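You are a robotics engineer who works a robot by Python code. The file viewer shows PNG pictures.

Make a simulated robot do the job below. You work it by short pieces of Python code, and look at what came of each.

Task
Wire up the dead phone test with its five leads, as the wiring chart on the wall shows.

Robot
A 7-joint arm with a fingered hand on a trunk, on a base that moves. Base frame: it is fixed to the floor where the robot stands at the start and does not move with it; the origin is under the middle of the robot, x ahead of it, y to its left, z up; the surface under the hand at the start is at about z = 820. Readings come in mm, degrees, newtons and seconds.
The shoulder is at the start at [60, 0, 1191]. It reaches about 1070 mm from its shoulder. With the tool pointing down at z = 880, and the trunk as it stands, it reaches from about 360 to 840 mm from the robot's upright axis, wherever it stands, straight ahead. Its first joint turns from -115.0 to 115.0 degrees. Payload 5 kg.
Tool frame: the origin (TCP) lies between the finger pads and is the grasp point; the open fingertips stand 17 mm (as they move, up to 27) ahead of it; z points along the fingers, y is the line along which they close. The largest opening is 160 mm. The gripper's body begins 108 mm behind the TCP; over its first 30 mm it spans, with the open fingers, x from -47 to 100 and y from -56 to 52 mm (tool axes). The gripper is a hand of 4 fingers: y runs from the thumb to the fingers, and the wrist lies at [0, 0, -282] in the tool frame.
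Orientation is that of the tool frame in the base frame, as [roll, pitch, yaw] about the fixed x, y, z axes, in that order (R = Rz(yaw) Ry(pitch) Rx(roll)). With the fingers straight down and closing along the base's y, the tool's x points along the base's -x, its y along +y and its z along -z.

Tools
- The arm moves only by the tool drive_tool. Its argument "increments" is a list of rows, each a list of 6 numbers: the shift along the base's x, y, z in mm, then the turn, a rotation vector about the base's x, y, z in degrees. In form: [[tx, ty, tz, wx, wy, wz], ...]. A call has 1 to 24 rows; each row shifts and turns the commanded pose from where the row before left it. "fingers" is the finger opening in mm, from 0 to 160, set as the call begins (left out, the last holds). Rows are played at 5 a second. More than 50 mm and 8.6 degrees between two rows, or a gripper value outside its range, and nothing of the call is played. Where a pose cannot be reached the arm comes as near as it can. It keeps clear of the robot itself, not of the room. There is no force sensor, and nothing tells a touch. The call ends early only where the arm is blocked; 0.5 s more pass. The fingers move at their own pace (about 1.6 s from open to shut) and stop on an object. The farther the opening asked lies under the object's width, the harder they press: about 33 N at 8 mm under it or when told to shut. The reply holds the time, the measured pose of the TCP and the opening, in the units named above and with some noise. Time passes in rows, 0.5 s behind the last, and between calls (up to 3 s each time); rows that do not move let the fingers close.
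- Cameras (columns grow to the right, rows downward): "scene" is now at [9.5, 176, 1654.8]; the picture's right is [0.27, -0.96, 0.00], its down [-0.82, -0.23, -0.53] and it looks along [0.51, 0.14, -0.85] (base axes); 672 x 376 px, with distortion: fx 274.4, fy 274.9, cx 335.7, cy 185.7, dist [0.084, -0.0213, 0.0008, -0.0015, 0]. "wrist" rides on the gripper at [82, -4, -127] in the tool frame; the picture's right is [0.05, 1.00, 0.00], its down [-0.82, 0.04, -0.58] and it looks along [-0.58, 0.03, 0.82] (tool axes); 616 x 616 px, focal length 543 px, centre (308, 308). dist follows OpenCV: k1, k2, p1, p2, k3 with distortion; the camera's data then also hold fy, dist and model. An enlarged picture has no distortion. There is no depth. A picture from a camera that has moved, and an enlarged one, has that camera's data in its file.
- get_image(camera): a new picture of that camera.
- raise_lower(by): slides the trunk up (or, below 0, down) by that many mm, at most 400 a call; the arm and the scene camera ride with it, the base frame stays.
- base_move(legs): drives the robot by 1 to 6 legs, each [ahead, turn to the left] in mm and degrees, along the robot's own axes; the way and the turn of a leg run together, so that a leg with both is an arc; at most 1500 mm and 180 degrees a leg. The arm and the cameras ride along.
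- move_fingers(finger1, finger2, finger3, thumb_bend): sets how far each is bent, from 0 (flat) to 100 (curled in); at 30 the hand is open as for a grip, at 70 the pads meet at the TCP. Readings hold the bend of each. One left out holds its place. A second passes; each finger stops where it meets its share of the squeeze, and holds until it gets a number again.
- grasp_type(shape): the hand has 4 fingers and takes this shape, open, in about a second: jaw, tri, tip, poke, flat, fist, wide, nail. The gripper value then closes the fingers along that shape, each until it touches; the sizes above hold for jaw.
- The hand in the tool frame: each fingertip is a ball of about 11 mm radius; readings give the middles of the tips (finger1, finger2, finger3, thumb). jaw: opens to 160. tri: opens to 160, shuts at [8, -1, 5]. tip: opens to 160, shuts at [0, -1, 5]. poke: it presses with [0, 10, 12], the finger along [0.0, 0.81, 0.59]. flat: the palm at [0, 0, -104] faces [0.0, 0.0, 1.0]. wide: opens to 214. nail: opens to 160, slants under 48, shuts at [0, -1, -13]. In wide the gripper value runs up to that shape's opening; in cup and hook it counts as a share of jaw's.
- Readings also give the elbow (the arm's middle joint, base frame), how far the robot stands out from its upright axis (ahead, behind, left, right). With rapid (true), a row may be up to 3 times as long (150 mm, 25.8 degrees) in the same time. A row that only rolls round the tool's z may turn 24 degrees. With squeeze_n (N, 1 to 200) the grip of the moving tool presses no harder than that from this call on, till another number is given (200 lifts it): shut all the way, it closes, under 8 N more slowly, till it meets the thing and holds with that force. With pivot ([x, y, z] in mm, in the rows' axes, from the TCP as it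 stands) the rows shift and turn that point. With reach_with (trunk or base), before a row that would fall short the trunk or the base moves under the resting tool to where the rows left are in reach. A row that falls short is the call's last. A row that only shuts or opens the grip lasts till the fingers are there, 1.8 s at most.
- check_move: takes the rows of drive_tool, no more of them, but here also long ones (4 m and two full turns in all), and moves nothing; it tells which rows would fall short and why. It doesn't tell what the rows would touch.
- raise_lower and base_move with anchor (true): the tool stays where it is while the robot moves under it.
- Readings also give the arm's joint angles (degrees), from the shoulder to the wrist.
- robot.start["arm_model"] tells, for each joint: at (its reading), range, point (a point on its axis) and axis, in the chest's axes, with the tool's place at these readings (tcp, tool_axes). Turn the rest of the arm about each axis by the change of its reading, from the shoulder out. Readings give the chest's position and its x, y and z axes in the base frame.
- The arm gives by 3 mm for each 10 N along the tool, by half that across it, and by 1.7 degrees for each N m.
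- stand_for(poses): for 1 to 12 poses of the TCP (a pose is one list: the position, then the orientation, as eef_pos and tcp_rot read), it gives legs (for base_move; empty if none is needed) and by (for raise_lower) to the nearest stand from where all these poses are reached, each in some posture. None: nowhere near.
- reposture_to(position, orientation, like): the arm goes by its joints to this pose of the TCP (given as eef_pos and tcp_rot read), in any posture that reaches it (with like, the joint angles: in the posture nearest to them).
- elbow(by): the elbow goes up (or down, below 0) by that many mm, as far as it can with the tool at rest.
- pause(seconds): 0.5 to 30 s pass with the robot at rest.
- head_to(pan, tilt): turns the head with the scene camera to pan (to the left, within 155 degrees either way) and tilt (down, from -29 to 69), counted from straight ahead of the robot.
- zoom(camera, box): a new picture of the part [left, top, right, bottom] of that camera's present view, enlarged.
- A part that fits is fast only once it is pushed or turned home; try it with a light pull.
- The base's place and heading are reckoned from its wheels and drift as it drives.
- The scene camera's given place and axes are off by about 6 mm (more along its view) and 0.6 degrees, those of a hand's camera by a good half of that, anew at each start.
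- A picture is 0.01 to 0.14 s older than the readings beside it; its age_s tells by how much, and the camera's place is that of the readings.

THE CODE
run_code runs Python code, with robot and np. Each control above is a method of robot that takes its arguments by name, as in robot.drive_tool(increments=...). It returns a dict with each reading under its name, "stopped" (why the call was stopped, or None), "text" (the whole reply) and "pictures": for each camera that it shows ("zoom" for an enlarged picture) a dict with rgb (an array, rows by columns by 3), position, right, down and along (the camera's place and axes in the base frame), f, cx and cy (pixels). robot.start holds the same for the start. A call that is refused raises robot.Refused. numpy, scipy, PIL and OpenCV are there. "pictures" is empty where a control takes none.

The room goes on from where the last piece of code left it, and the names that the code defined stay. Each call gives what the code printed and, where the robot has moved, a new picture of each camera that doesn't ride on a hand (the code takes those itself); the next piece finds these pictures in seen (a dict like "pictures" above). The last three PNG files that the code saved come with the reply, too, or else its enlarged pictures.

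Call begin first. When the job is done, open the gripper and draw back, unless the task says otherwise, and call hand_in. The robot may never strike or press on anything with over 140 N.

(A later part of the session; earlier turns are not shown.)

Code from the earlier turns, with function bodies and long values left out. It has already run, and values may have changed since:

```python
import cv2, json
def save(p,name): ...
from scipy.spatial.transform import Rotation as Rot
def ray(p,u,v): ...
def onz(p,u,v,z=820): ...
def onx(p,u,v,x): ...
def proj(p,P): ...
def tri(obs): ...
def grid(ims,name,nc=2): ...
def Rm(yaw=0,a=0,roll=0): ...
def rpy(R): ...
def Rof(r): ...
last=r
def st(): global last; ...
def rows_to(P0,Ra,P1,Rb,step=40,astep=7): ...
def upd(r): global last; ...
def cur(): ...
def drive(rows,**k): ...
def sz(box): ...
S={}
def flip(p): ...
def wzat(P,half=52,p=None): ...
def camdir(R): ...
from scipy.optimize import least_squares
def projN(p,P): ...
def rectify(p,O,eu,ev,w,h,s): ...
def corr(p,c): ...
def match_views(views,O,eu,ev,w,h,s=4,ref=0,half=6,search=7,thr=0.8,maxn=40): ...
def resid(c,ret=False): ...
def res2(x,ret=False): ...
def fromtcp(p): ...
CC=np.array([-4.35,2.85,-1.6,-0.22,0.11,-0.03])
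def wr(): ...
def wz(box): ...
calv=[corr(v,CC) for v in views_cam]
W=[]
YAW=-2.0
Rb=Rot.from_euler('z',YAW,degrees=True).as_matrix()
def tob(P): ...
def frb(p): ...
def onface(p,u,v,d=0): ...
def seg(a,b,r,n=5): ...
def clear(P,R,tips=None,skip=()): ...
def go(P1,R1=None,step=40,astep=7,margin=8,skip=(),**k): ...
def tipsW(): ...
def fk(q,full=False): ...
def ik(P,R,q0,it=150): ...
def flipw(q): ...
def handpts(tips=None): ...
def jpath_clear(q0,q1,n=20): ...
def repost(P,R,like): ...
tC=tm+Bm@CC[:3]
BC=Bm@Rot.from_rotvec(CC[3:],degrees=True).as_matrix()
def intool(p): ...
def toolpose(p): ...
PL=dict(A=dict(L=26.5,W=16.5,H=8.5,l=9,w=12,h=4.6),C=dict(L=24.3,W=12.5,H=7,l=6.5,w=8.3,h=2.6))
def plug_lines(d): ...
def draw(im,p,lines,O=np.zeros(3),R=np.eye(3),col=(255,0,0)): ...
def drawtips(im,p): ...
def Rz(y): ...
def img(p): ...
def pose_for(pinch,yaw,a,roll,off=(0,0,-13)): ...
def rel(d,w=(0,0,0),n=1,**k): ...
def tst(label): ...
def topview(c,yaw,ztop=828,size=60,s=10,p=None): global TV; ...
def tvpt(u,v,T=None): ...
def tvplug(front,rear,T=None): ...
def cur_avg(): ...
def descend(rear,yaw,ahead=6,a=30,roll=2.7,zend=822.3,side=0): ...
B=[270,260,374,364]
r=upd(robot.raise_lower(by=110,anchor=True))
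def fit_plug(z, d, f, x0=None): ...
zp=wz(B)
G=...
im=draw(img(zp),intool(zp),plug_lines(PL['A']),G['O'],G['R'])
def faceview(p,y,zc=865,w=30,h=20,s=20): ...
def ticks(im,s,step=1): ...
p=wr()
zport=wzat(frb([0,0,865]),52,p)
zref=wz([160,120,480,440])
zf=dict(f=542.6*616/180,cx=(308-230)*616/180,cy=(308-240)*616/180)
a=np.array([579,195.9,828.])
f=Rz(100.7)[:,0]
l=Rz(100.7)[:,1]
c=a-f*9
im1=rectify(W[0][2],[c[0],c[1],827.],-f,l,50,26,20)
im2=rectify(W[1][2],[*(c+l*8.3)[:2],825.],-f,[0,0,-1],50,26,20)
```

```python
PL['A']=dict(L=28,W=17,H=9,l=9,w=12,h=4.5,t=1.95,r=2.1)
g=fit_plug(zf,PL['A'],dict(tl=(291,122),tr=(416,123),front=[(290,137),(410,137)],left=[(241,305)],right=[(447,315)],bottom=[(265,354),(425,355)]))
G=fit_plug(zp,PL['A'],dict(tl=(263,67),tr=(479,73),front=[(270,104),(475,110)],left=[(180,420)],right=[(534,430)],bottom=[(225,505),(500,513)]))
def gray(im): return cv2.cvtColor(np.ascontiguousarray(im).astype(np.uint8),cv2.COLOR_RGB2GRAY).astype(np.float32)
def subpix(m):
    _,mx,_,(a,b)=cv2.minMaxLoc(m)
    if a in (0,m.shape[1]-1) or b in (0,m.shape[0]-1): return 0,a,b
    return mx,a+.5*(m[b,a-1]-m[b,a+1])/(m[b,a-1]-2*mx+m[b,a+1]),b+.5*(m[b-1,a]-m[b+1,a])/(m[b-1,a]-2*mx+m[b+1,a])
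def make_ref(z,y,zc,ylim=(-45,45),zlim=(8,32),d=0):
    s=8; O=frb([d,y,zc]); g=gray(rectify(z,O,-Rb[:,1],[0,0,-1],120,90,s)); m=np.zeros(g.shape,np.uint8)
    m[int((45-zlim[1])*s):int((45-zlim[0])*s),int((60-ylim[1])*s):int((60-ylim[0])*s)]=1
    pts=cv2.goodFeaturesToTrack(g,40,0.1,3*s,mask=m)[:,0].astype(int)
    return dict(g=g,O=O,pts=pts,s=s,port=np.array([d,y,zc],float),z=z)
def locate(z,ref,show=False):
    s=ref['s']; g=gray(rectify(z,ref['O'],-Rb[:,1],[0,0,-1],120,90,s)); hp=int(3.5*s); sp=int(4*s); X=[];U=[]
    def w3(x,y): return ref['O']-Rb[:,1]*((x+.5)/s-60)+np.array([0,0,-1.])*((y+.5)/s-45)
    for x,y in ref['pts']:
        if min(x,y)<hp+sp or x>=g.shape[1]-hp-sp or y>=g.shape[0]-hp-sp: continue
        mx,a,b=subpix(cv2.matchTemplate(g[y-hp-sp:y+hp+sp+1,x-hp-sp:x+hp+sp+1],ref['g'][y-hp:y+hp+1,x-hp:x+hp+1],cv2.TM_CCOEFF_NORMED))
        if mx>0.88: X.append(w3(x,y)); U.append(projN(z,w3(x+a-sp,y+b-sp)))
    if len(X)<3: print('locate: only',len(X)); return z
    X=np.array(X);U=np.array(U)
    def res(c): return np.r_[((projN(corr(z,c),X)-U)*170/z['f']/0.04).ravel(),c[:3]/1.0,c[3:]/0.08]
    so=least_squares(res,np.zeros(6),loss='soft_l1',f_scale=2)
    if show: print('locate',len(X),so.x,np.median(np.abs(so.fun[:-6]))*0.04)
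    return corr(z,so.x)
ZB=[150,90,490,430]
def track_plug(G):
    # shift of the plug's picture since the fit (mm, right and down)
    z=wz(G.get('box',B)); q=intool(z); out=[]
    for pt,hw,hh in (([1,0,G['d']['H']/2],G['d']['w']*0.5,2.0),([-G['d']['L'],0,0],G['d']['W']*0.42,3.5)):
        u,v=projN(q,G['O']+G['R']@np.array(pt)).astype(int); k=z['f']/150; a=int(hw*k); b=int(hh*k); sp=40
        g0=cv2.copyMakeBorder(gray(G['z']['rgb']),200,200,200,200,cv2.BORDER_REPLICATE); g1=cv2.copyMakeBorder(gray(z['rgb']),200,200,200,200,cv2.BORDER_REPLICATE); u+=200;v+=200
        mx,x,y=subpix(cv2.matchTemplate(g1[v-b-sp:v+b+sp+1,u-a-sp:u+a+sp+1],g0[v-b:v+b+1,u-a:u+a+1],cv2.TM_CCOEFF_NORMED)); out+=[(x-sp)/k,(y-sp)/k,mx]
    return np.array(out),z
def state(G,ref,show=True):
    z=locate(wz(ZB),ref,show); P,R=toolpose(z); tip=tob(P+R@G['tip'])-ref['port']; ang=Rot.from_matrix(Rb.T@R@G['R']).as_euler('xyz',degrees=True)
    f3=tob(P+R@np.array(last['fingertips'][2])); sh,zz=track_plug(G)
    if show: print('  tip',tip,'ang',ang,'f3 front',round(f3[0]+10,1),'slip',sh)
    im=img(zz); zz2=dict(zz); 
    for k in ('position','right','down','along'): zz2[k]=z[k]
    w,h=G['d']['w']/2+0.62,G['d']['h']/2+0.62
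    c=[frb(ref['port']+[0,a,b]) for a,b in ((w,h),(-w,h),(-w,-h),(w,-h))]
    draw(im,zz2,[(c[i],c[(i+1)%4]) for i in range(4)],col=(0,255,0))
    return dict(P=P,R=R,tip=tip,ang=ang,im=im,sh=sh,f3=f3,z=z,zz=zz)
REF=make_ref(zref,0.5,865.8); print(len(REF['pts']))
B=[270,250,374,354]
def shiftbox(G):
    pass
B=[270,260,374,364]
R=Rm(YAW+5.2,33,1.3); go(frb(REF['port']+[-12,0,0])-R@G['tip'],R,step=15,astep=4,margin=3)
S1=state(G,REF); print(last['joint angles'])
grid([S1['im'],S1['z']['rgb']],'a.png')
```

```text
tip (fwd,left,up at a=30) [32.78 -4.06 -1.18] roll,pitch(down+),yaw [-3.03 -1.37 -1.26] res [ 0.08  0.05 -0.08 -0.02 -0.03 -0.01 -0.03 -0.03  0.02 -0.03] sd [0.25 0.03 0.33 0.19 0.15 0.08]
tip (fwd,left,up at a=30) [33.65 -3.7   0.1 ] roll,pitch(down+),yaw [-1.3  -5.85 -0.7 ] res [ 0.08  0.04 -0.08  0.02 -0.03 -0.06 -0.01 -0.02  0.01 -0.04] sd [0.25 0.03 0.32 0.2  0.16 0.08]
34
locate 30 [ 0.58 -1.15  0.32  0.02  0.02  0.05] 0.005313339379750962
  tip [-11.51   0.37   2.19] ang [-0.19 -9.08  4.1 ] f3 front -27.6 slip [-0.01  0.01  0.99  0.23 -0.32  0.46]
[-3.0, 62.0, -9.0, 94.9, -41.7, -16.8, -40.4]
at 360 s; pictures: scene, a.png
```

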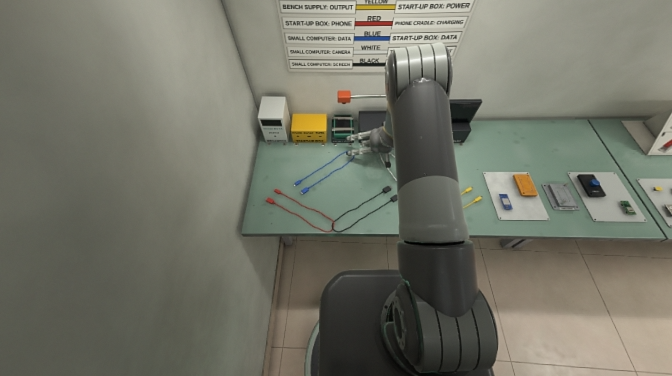

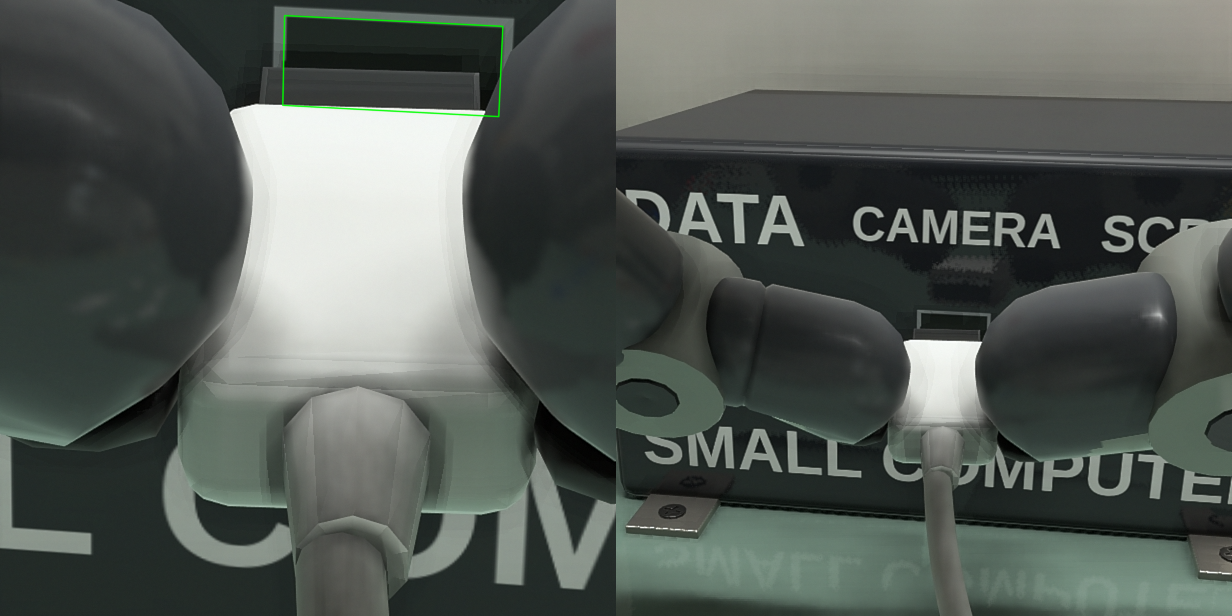

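```python
PL['A']=dict(L=27.3,W=16.75,H=8.8,l=9,w=12,h=4.5,t=1.95,r=2.0)
G=fit_plug(zp,PL['A'],dict(tl=(263,67),tr=(479,73),front=[(270,104),(475,110)],left=[(180,420)],right=[(534,430)],bottom=[(225,505),(500,513)]))
def servo(G,ref,tgt,S=None,gain=1.0,n=None):
    S=S or state(G,ref,False); e=np.array(tgt,float)-S['tip']; e[1:]*=gain
    rel(Rb@e,n=n or max(1,int(np.ceil(np.linalg.norm(e)/4)))); return state(G,ref)
ims=[]; S1=state(G,REF)
for d in (-6,-3,-1.5,0,1.5,3):
    S1=servo(G,REF,[d,0,0],S1,gain=0.8); ims.append(S1['im'])
    if np.abs(S1['sh'][:2]).max()>0.4 or S1['tip'][0]<d-1.5: break
grid(ims,'a.png',3)
```

```text
tip (fwd,left,up at a=30) [31.07 -3.66  1.16] roll,pitch(down+),yaw [-1.3  -6.08 -0.69] res [-0.   -0.01  0.   -0.03  0.04  0.01 -0.01 -0.01  0.03 -0.02] sd [0.25 0.03 0.32 0.2  0.17 0.08]
locate 30 [ 0.58 -1.15  0.32  0.02  0.02  0.05] 0.005355918643172668
  tip [-14.13   0.17   3.1 ] ang [-0.19 -9.31  4.1 ] f3 front -27.6 slip [-0.01  0.01  0.99  0.23 -0.31  0.46]
locate 32 [ 0.91 -0.72  0.65  0.01  0.01  0.06] 0.006379269768328528
  tip [-6.03 -0.67 -0.76] ang [-0.22 -9.3   4.08] f3 front -19.5 slip [-0.    0.01  0.97  0.14 -0.38  0.51]
locate 29 [ 0.38 -0.7   1.08  0.01  0.03  0.03] 0.007529495630876657
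  tip [-2.47 -0.76  0.46] ang [-0.18 -9.32  4.03] f3 front -15.8 slip [ 0.02  0.01  0.98  0.13 -0.39  0.55]
locate 29 [ 0.42 -1.84 -0.61  0.02  0.04  0.02] 0.006996670616819975
  tip [-1.99  0.46  0.73] ang [-0.2  -9.39  4.12] f3 front -15.6 slip [-0.01  0.01  0.97  0.12 -0.25  0.56]
locate 29 [ 0.39 -0.61  0.98  0.   -0.01 -0.  ] 0.005941188057746032
  tip [ 0.35  0.2  -0.77] ang [-0.25 -9.27  4.03] f3 front -13.0 slip [-0.01  0.01  0.98  0.12 -0.38  0.58]
locate 29 [ 0.75 -1.69  0.78  0.02  0.    0.09] 0.008758863353878201
  tip [ 0.89  0.28 -0.01] ang [-0.25 -9.3   4.09] f3 front -12.6 slip [-0.04  0.1   0.97  0.09 -0.36  0.62]
locate 28 [-0.05  0.06 -0.01  0.01 -0.02  0.12] 0.006192053742803154
  tip [ 2.11  0.32 -0.25] ang [-0.22 -9.33  3.99] f3 front -11.1 slip [-0.01 -0.02  0.95  0.09 -0.38  0.64]
at 364 s; pictures: scene, a.png
```

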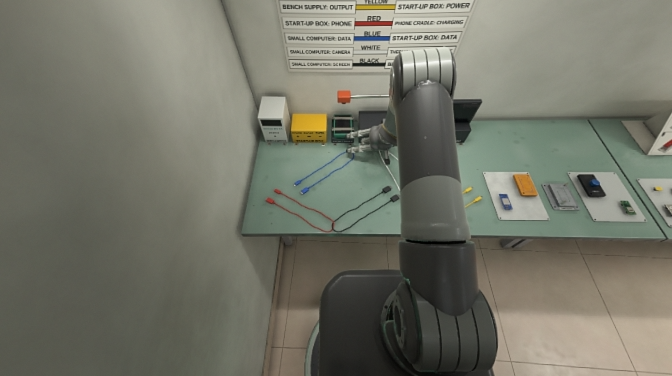

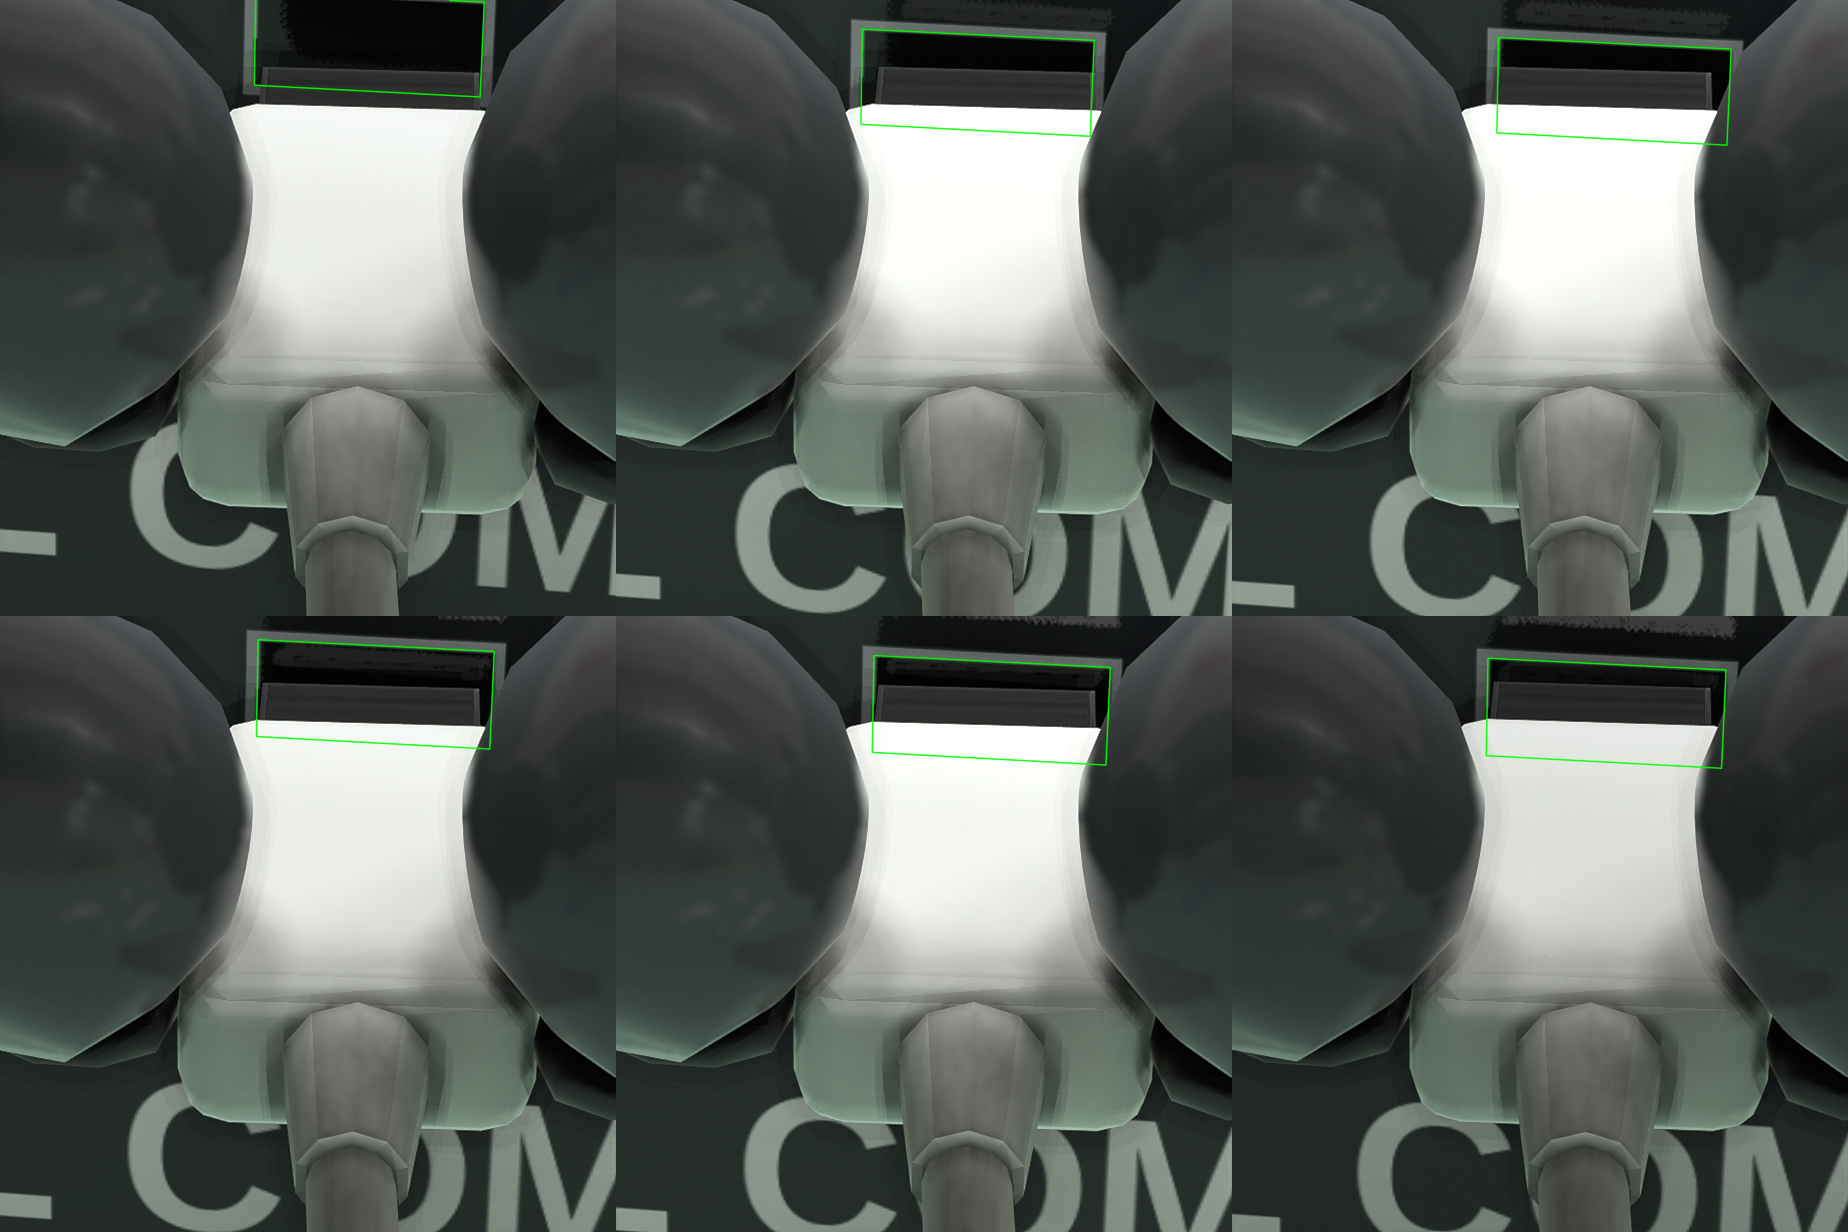

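```python
ims=[]; d0=S1['tip'][0]; cmd=0
for k in range(6):
    e=np.array([0,0.1,0.15*(S1['tip'][0]-2)])-S1['tip']
    rel(Rb@[1.5,0.5*e[1],0.5*e[2]]); cmd+=1.5; S1=state(G,REF); ims.append(S1['im']); lag=d0+cmd-S1['tip'][0]; print('  lag',round(lag,1))
    if np.abs(S1['sh'][:2]).max()>1.0 or lag>3 or S1['f3'][0]>-11: break
grid(ims,'a.png',3)
```

```text
locate 28 [ 1.01 -1.09 -0.22  0.02 -0.01  0.04] 0.005085009889702436
  tip [3.66 0.19 0.27] ang [-0.18 -9.35  3.99] f3 front -9.6 slip [-0.2   0.54  0.94  0.    0.25  0.64]
  lag -0.0
locate 27 [ 0.31 -1.68  0.06  0.01  0.02 -0.01] 0.005013615887032736
  tip [6.55 0.36 0.71] ang [-0.2  -9.48  4.14] f3 front -7.1 slip [-0.14  1.87  0.   -0.09  1.87  0.  ]
  lag -1.4
at 365 s; pictures: scene, a.png
```

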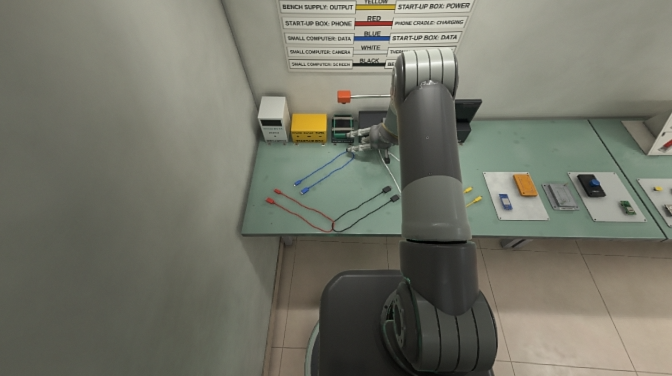

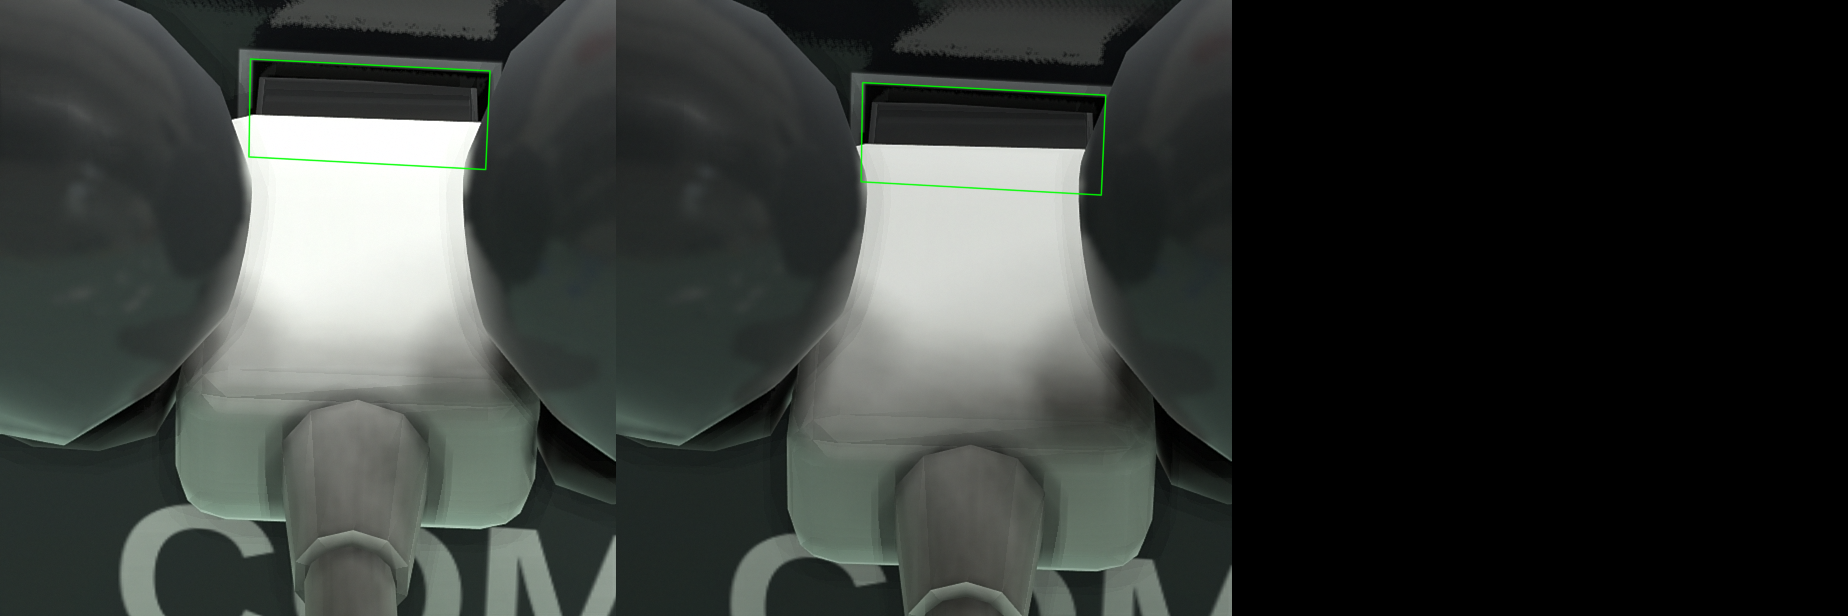

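```python
ims=[]
B2=[260,240,384,364]
def look(ref,box=None):
    z=locate(wz(ZB),ref); P,R=toolpose(z); zz=wz(box or B2)
    e=Rot.from_matrix(Rb.T@R@Rm(0,0,0).T).as_euler('yxz',degrees=True)
    f3=tob(P+R@np.array(last['fingertips'][2])); print('tcp',tob(P)-ref['port'],'a,roll,yaw',e*[-1,1,1],'f3',round(f3[0]+10,1),last['width'],last['fingertips'][1],last['fingertips'][3])
    for k in ('position','right','down','along'): zz[k]=z[k]
    return zz
zz=look(REF); ims.append(zz['rgb'])
for k in range(4):
    P,R=cur(); ax=-R[:,1]
    rel(Rb@[0.3,0,1.1],ax*4.5,n=3,pivot=[0,0,-1.5]); zz=look(REF); ims.append(zz['rgb'])
grid(ims,'a.png',3)
```

```text
tcp [-24.61   1.36  -2.23] a,roll,yaw [33.42  1.05  5.01] f3 -7.1 129.5 [0.2, 13.4, -11.8] [-0.3, -19.7, -12.8]
tcp [-25.21   0.66  -2.1 ] a,roll,yaw [37.83  1.36  5.23] f3 -10.2 129.3 [-0.5, 14.0, -12.0] [-0.3, -19.7, -12.8]
tcp [-24.98   0.26  -1.14] a,roll,yaw [42.2   1.21  4.79] f3 -11.3 129.3 [-0.5, 14.0, -12.0] [-0.3, -19.7, -12.8]
tcp [-24.69   0.19   0.9 ] a,roll,yaw [46.91  1.2   5.01] f3 -13.9 129.4 [-0.5, 14.0, -12.0] [-0.3, -19.7, -12.8]
tcp [-24.68   0.21   2.03] a,roll,yaw [51.26  0.92  5.13] f3 -16.5 129.4 [-0.5, 14.0, -12.0] [-0.3, -19.7, -12.8]
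at 369 s; pictures: scene, a.png
```

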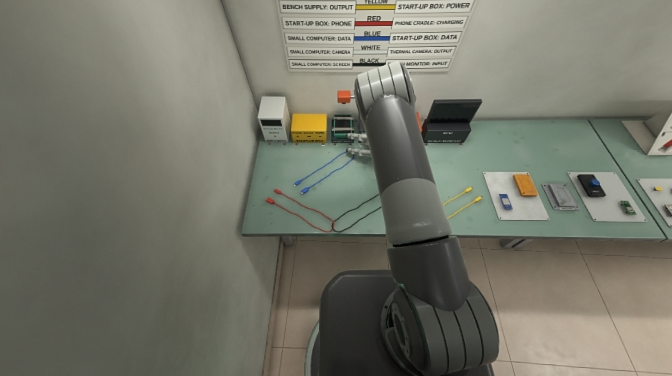

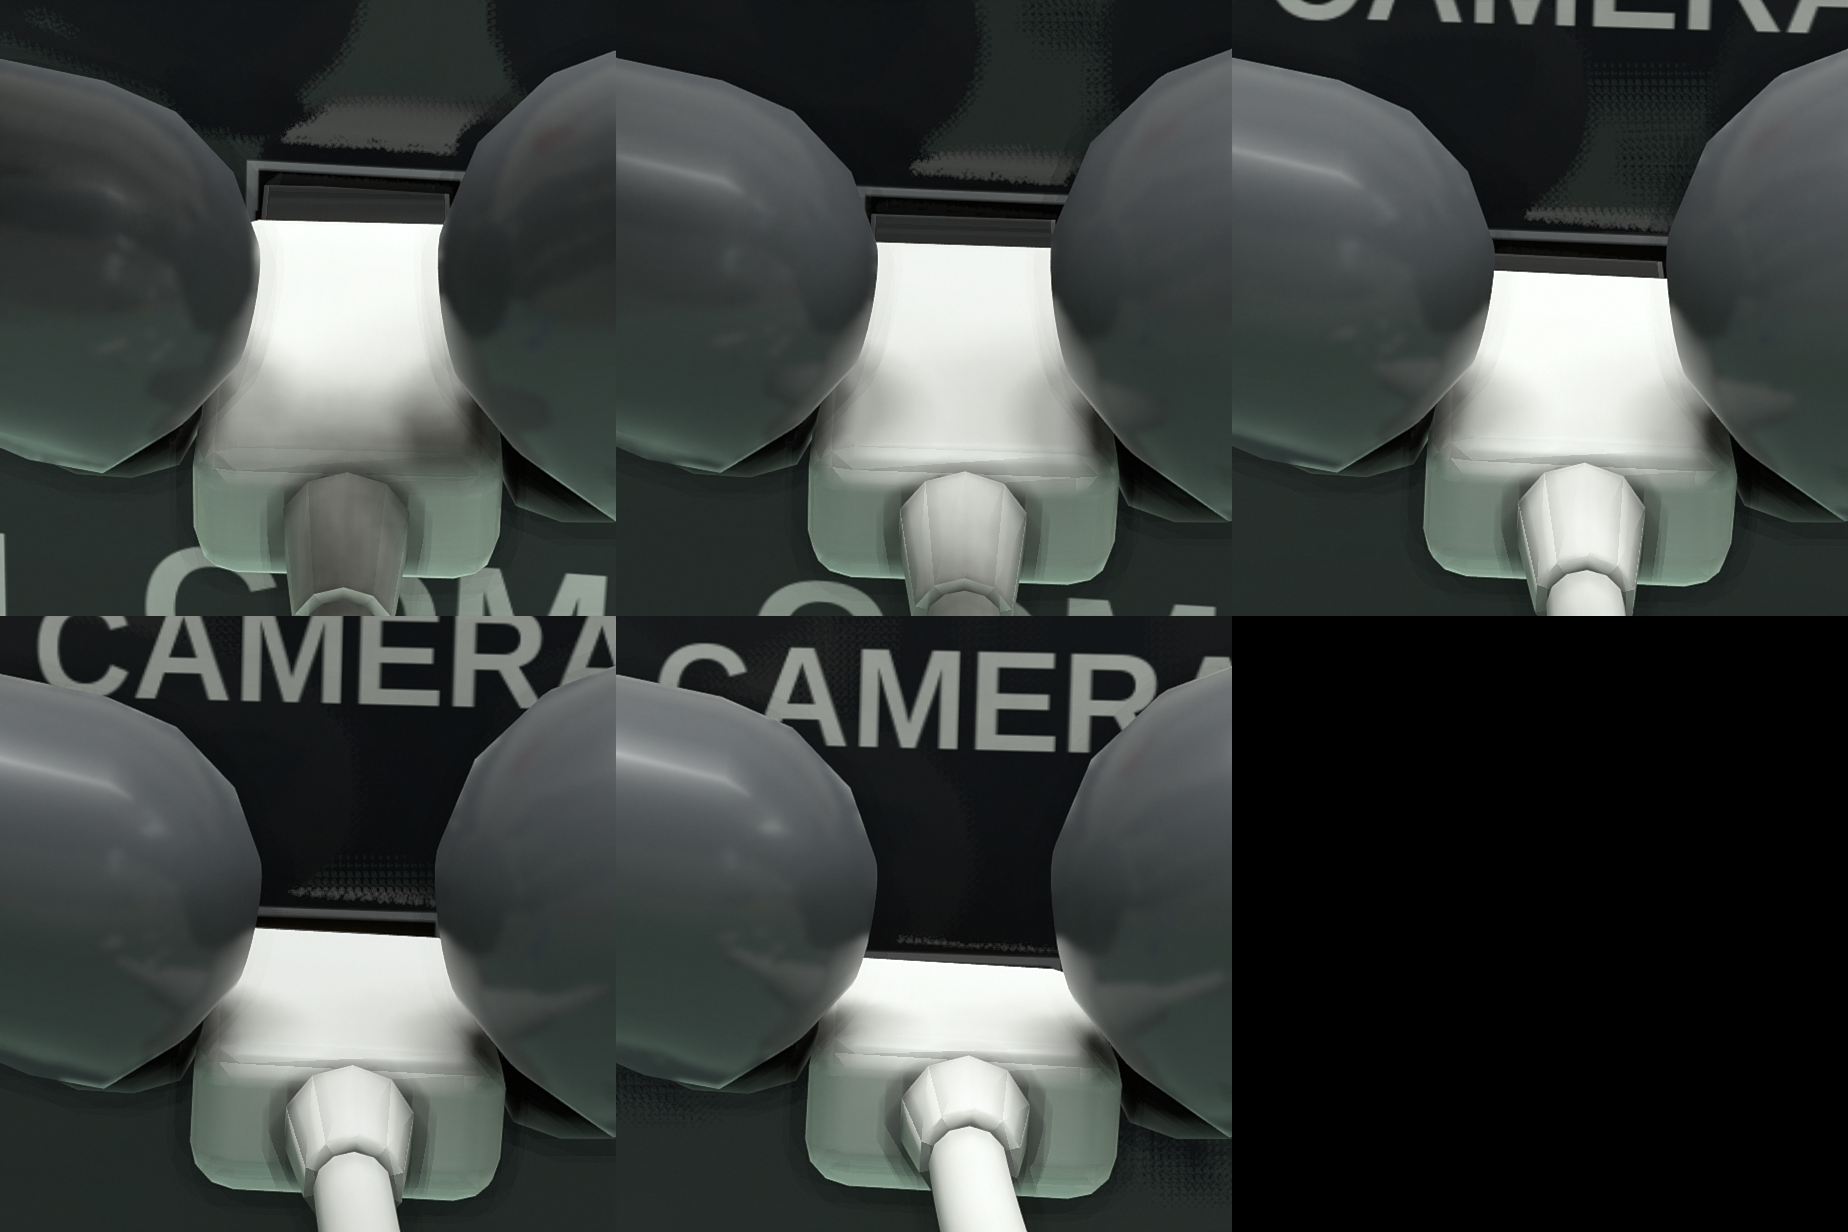

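```python
g=fit_plug(zz,PL['A'],dict(front=[(250,341),(440,352)],left=[(191,520)],right=[(504,520)],bottom=[(235,573),(455,582)]),x0=G['x']+[0,0,0,0,20,0])
P,R=toolpose(zz); print('tip',tob(P+R@g['tip'])-REF['port'],'rear',tob(P+R@(g['O']+g['R']@[-27.3,0,0]))-REF['port'],Rot.from_matrix(Rb.T@R@g['R']).as_euler('xyz',degrees=True))
def sceneat(P,half=56):
    s=robot.get_image(camera='scene')['pictures']['scene']; K=np.array([[s['f'],0,s['cx']],[0,s['fy'],s['cy']],[0,0,1]])
    q=np.array([s['right'],s['down'],s['along']])@(np.array(P)-s['position']); u,v=cv2.projectPoints(q[None],np.zeros(3),np.zeros(3),K,np.array(s['dist'],float))[0][0,0]
    return sz([u-half,v-half*0.56,u+half,v+half*0.56])
print(last['joint angles'],last['elbow'])
zs=sceneat(frb([-20,0,865]),40); grid([zs['rgb']],'a.png',1)
```

```text
tip (fwd,left,up at a=30) [19.39  3.67 -9.15] roll,pitch(down+),yaw [ 5.96 15.93 12.19] res [ 0. -0.  0.  0.  0. -0.] sd [1.21 1.8  1.77 2.02 0.18 4.37]
tip [-3.7  5.8  0.6] rear [-38.31  -4.66  -2.6 ] [ 2.46 -5.06 16.82]
[-11.4, 69.1, -19.2, 98.8, -5.4, -47.6, -49.0] [331.5, 340.5, 1399.3]
at 369 s; pictures: a.png
```

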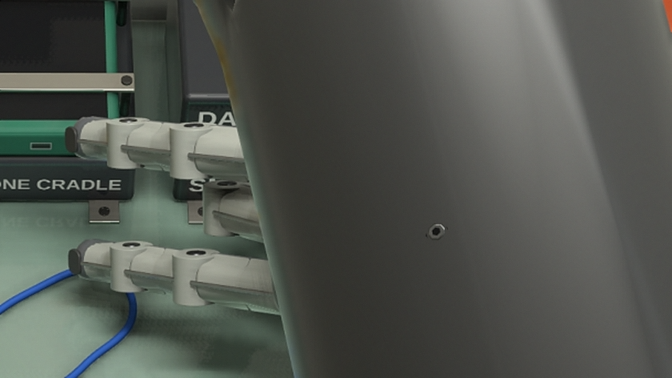

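```python
ims=[]
P,R=toolpose(zz); piv=frb(REF['port']+[0,0,0])-P
rel([0,0,0],-R[:,1]*4,n=2,pivot=[0,0,-1.5])
rel([0,0,2.3],[0,0,-5.0],n=5,pivot=[float(x) for x in piv]); zz=look(REF); ims.append(zz['rgb'])
for k in range(2):
    rel(Rb@[1.5,0,0]); zz=look(REF); ims.append(zz['rgb'])
grid(ims,'a.png',3)
```

```text
tcp [-24.49   2.58   3.96] a,roll,yaw [55.36  1.2   0.15] f3 -7.9 129.4 [-1.0, 13.1, -11.2] [-0.3, -19.7, -12.8]
tcp [-24.41   2.51   3.82] a,roll,yaw [55.18  1.17  0.06] f3 -7.6 129.4 [0.1, 12.9, -12.1] [-0.3, -19.7, -12.8]
tcp [-23.15   2.35   4.45] a,roll,yaw [55.31  1.17  0.09] f3 -6.4 129.4 [0.1, 12.9, -12.1] [-0.3, -19.7, -12.8]
at 372 s; pictures: scene, a.png
```

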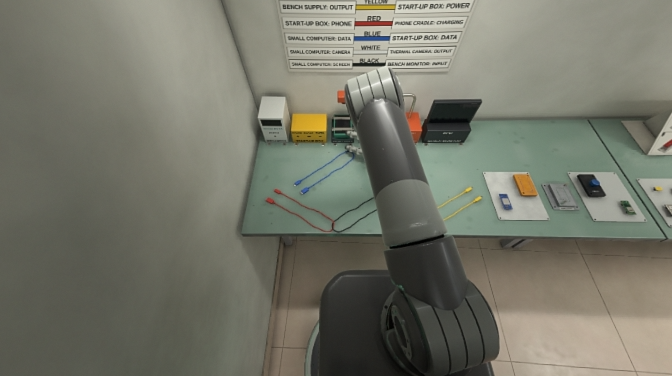

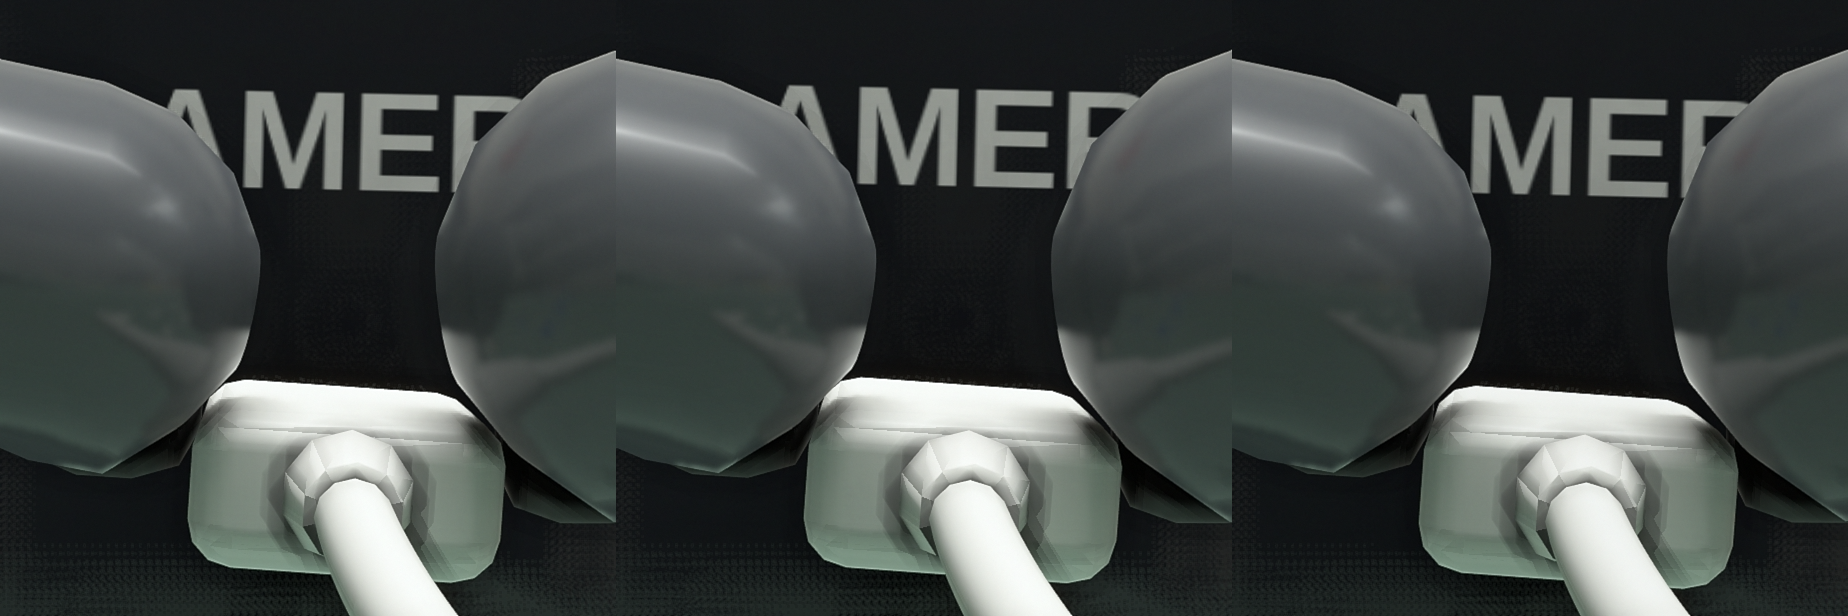

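```python
def enh(im,lo=1,hi=85):
    g=cv2.GaussianBlur(gray(im),(0,0),1.2); a,b=np.percentile(g,[lo,hi]); g=np.clip((g-a)/(b-a+1e-6),0,1)*200
    return np.repeat(g[...,None],3,2).astype(np.uint8)
ims=[enh(faceview(zport,0.5,865.8,20,12,30)),enh(faceview(corr(S['cz1'],CC),48,865.8,20,12,30)),enh(faceview(corr(S['cz2'],CC),0,865.8,20,12,30)),enh(faceview(corr(S['cz3'],CC),-47.3,865.8,20,12,30)),enh(faceview(calv[11],48,865.8,20,12,30)),enh(faceview(calv[1],-47.3,865.8,20,12,30))]
grid(ims,'a.png',2)
```

```text
at 372 s; pictures: a.png
```

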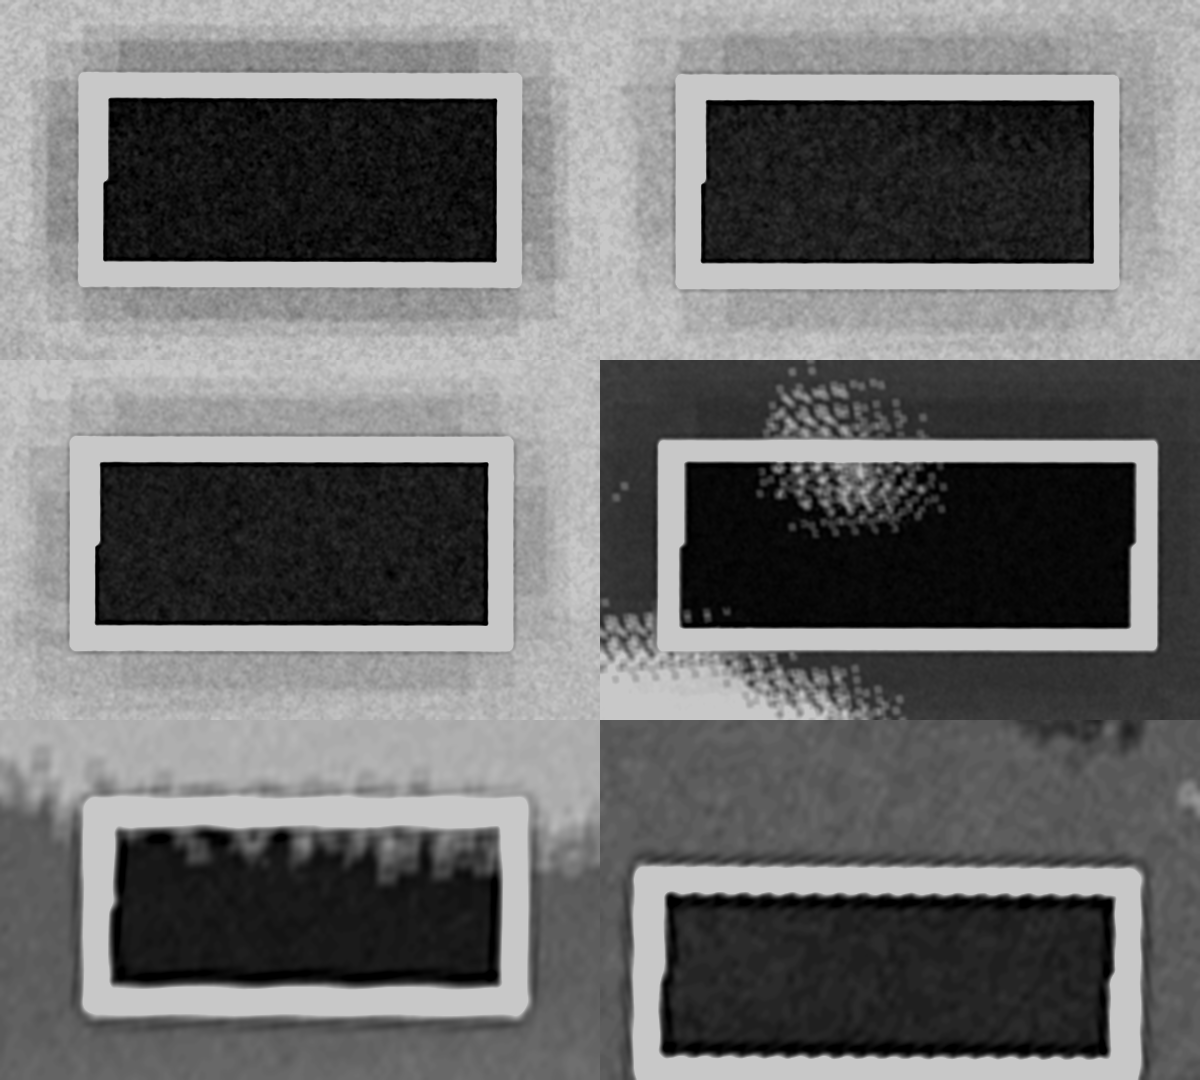

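```python
ims=[]
drive([[0]*6]*3,squeeze_n=200); upd(robot.pause(seconds=1)); print(last['shape'],last['fingertips']); zz=look(REF); ims.append(zz['rgb'])
rel([0,0,0],Rb@[-2.5,0,0],n=2,pivot=[float(x) for x in Rb@[0,-3.6,-3.5]]); zz=look(REF); ims.append(zz['rgb'])
rel(Rb@[1.5,0.5,0]); zz=look(REF); ims.append(zz['rgb'])
grid(ims,'a.png',3)
```

```text
fingers [[29.8, 126.1, -16.3], [0.1, 12.9, -12.1], [-30.8, 126.2, -16.1], [-0.3, -19.7, -12.8]]
tcp [-23.1    2.35   4.44] a,roll,yaw [55.31  1.15  0.08] f3 -9.0 132.9 [0.1, 12.9, -12.1] [-0.3, -19.7, -12.8]
tcp [-22.72   3.21   4.47] a,roll,yaw [55.23 -1.18  0.01] f3 -8.4 133.3 [0.1, 12.9, -12.1] [-0.3, -19.7, -12.8]
tcp [-20.18   3.19   4.91] a,roll,yaw [55.29 -1.19 -0.05] f3 -5.8 133.3 [0.1, 12.9, -12.1] [-0.3, -19.7, -12.8]
at 374 s; pictures: scene, a.png
```

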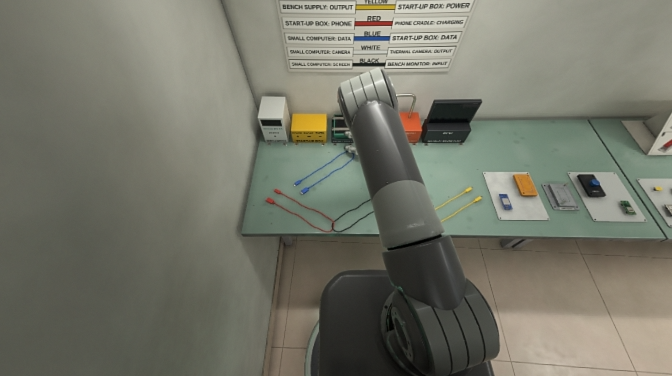

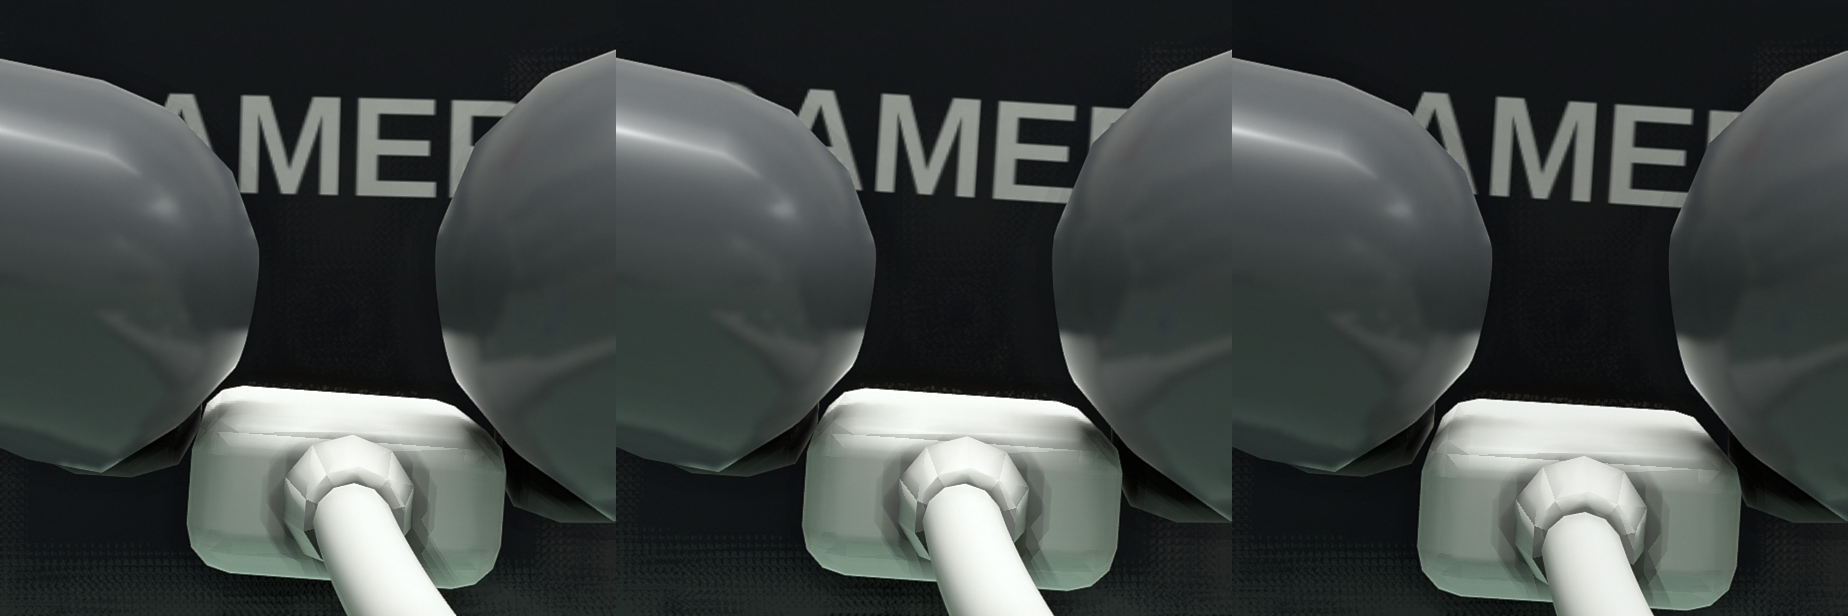

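```python
def fit_world(z,d,f,port,x0=None,tipprior=(0.3,0.5),ret=False):
    # plug pose in the bench frame from picture z (with located pose); the tip is taken to be near the port's axis
    L,W,H,r=d['L'],d['W'],d['H'],d['r']
    E=dict(front=([-r,0,H/2-r],[0,1,0]),bottom=([-L+r,0,-H/2+r],[0,1,0]),left=([-L+r,W/2-r,0],[0,0,1]),right=([-L+r,-W/2+r,0],[0,0,1]))
    Pt=dict(tl=[d['l']-d['t'],d['w']/2,d['h']/2],tr=[d['l']-d['t'],-d['w']/2,d['h']/2])
    def pose(x):
        R=Rb@Rot.from_euler('xyz',x[3:],degrees=True).as_matrix(); return frb(port+x[:3])-R@[d['l'],0,0],R
    def res(x):
        O,R=pose(x); out=[]
        for k,pts in f.items():
            if k in Pt: out+=list((projN(z,O+R@Pt[k])-pts)*160/z['f'])
            else:
                a,e=E[k]; a=O+R@a; e=R@e; cen=O+R@[-L/2,0,0]
                for uv in pts:
                    o,dd=ray(z,*uv); n=np.cross(dd,e); n/=np.linalg.norm(n); n*=np.sign(n@(a-cen)); out.append(n@(o-a)-r)
        return np.r_[np.array(out)/0.04,x[1]/tipprior[0],x[2]/tipprior[1],x[3:]/20]
    s=least_squares(res,np.zeros(6)); print('tip',s.x[:3],'ang',s.x[3:],'res',(s.fun[:-5]*0.04).round(2)); return s.x
def fakez(box,tcp,a,roll,yaw):
    k=616/(box[2]-box[0]); R=Rb@Rm(yaw,a,roll); P=frb(REF['port']+tcp)
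    q=dict(f=542.6*k,cx=(308-box[0])*k,cy=(308-box[1])*k,position=P+R@tC); q['right'],q['down'],q['along']=(R@BC).T; return q
A=PL['A']; po=REF['port']
fit_world(fakez(B2,[-24.61,1.36,-2.23],33.42,1.05,5.01),A,dict(tl=(269,185),tr=(448,194),front=[(260,220),(435,224)],left=[(193,500)],right=[(501,500)],bottom=[(240,571),(460,578)]),po,tipprior=(3,3))
fit_world(fakez(B2,[-24.68,0.21,2.03],51.26,0.92,5.13),A,dict(front=[(250,341),(440,352)],left=[(191,520)],right=[(504,520)],bottom=[(235,573),(455,582)]),po)
fit_world(fakez(B2,[-24.49,2.58,3.96],55.36,1.2,0.15),A,dict(front=[(250,380),(432,392)],left=[(189.5,500)],right=[(503.5,500)],bottom=[(232,568),(450,583)]),po)
fit_world(fakez(B2,[-23.1,2.35,4.44],55.31,1.15,0.08),A,dict(front=[(250,387),(432,399)],left=[(188,510)],right=[(504.5,510)],bottom=[(232,574),(450,589)]),po)
fit_world(zz,A,dict(front=[(250,399),(440,410)],left=[(186,540)],right=[(507.5,540)],bottom=[(228,597),(455,610)]),po)
```

```text
tip [1.97 0.12 0.07] ang [ 0.28 -9.71  4.25] res [-0.19  0.05  0.19 -0.12 -0.    0.11  0.06  0.06  0.07 -0.03]
tip [-0.12  0.08  0.31] ang [ 1.35 -5.2   6.52] res [ 0.05 -0.05 -0.   -0.    0.05 -0.05]
tip [ 0.34 -0.01  0.24] ang [ 2.51 -2.74  0.73] res [-0.    0.01 -0.   -0.   -0.    0.01]
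tip [ 0.57 -0.01  0.19] ang [ 2.47 -2.22  1.1 ] res [-0.01  0.01 -0.   -0.   -0.01  0.01]
tip [1.17 0.01 0.25] ang [-0.48 -2.91  0.18] res [ 0.01 -0.01 -0.   -0.    0.01 -0.01]
at 374 s; pictures: none, as the robot has not moved
```

```python
ims=[]
rel(Rb@[1.3,0,-0.3]); zz=look(REF); ims.append(zz['rgb'])
grid(ims,'a.png',1)
```

```text
tcp [-18.89   3.25   4.12] a,roll,yaw [55.22 -1.21 -0.  ] f3 -4.5 133.3 [0.1, 12.9, -12.1] [-0.3, -19.7, -12.8]
at 375 s; pictures: scene, a.png
```

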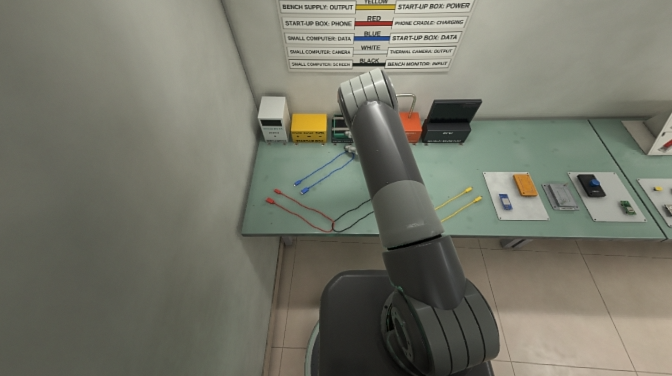

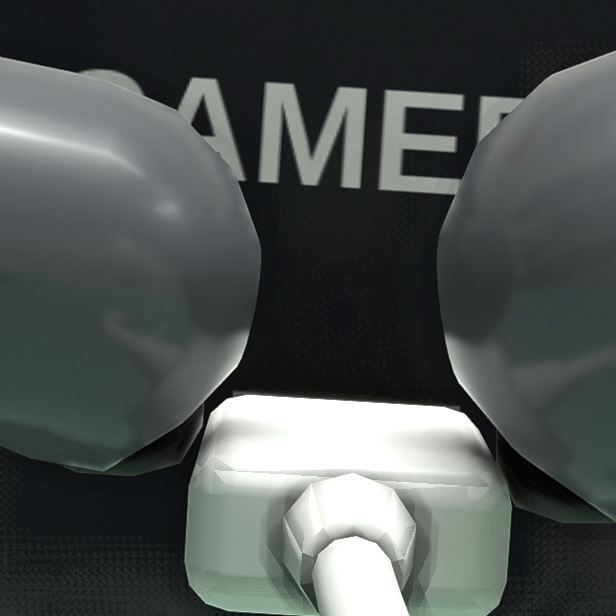

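```python
rel(Rb@[-30,0,0],n=6); ims=[wz([200,200,440,440])['rgb']]
go(frb([-130,40,858]),Rm(10,40,2),step=15,astep=4); ims.append(wz([200,200,440,440])['rgb'])
go(frb([-130,40,832]),Rm(10,33,3),step=8,astep=4,skip=('table',)); ims.append(wz([200,200,440,440])['rgb'])
grid(ims,'a.png',3); print(tipsW()[:,2])
```

```text
[837.04 843.41 869.61 842.44]
at 379 s; pictures: scene, a.png
```

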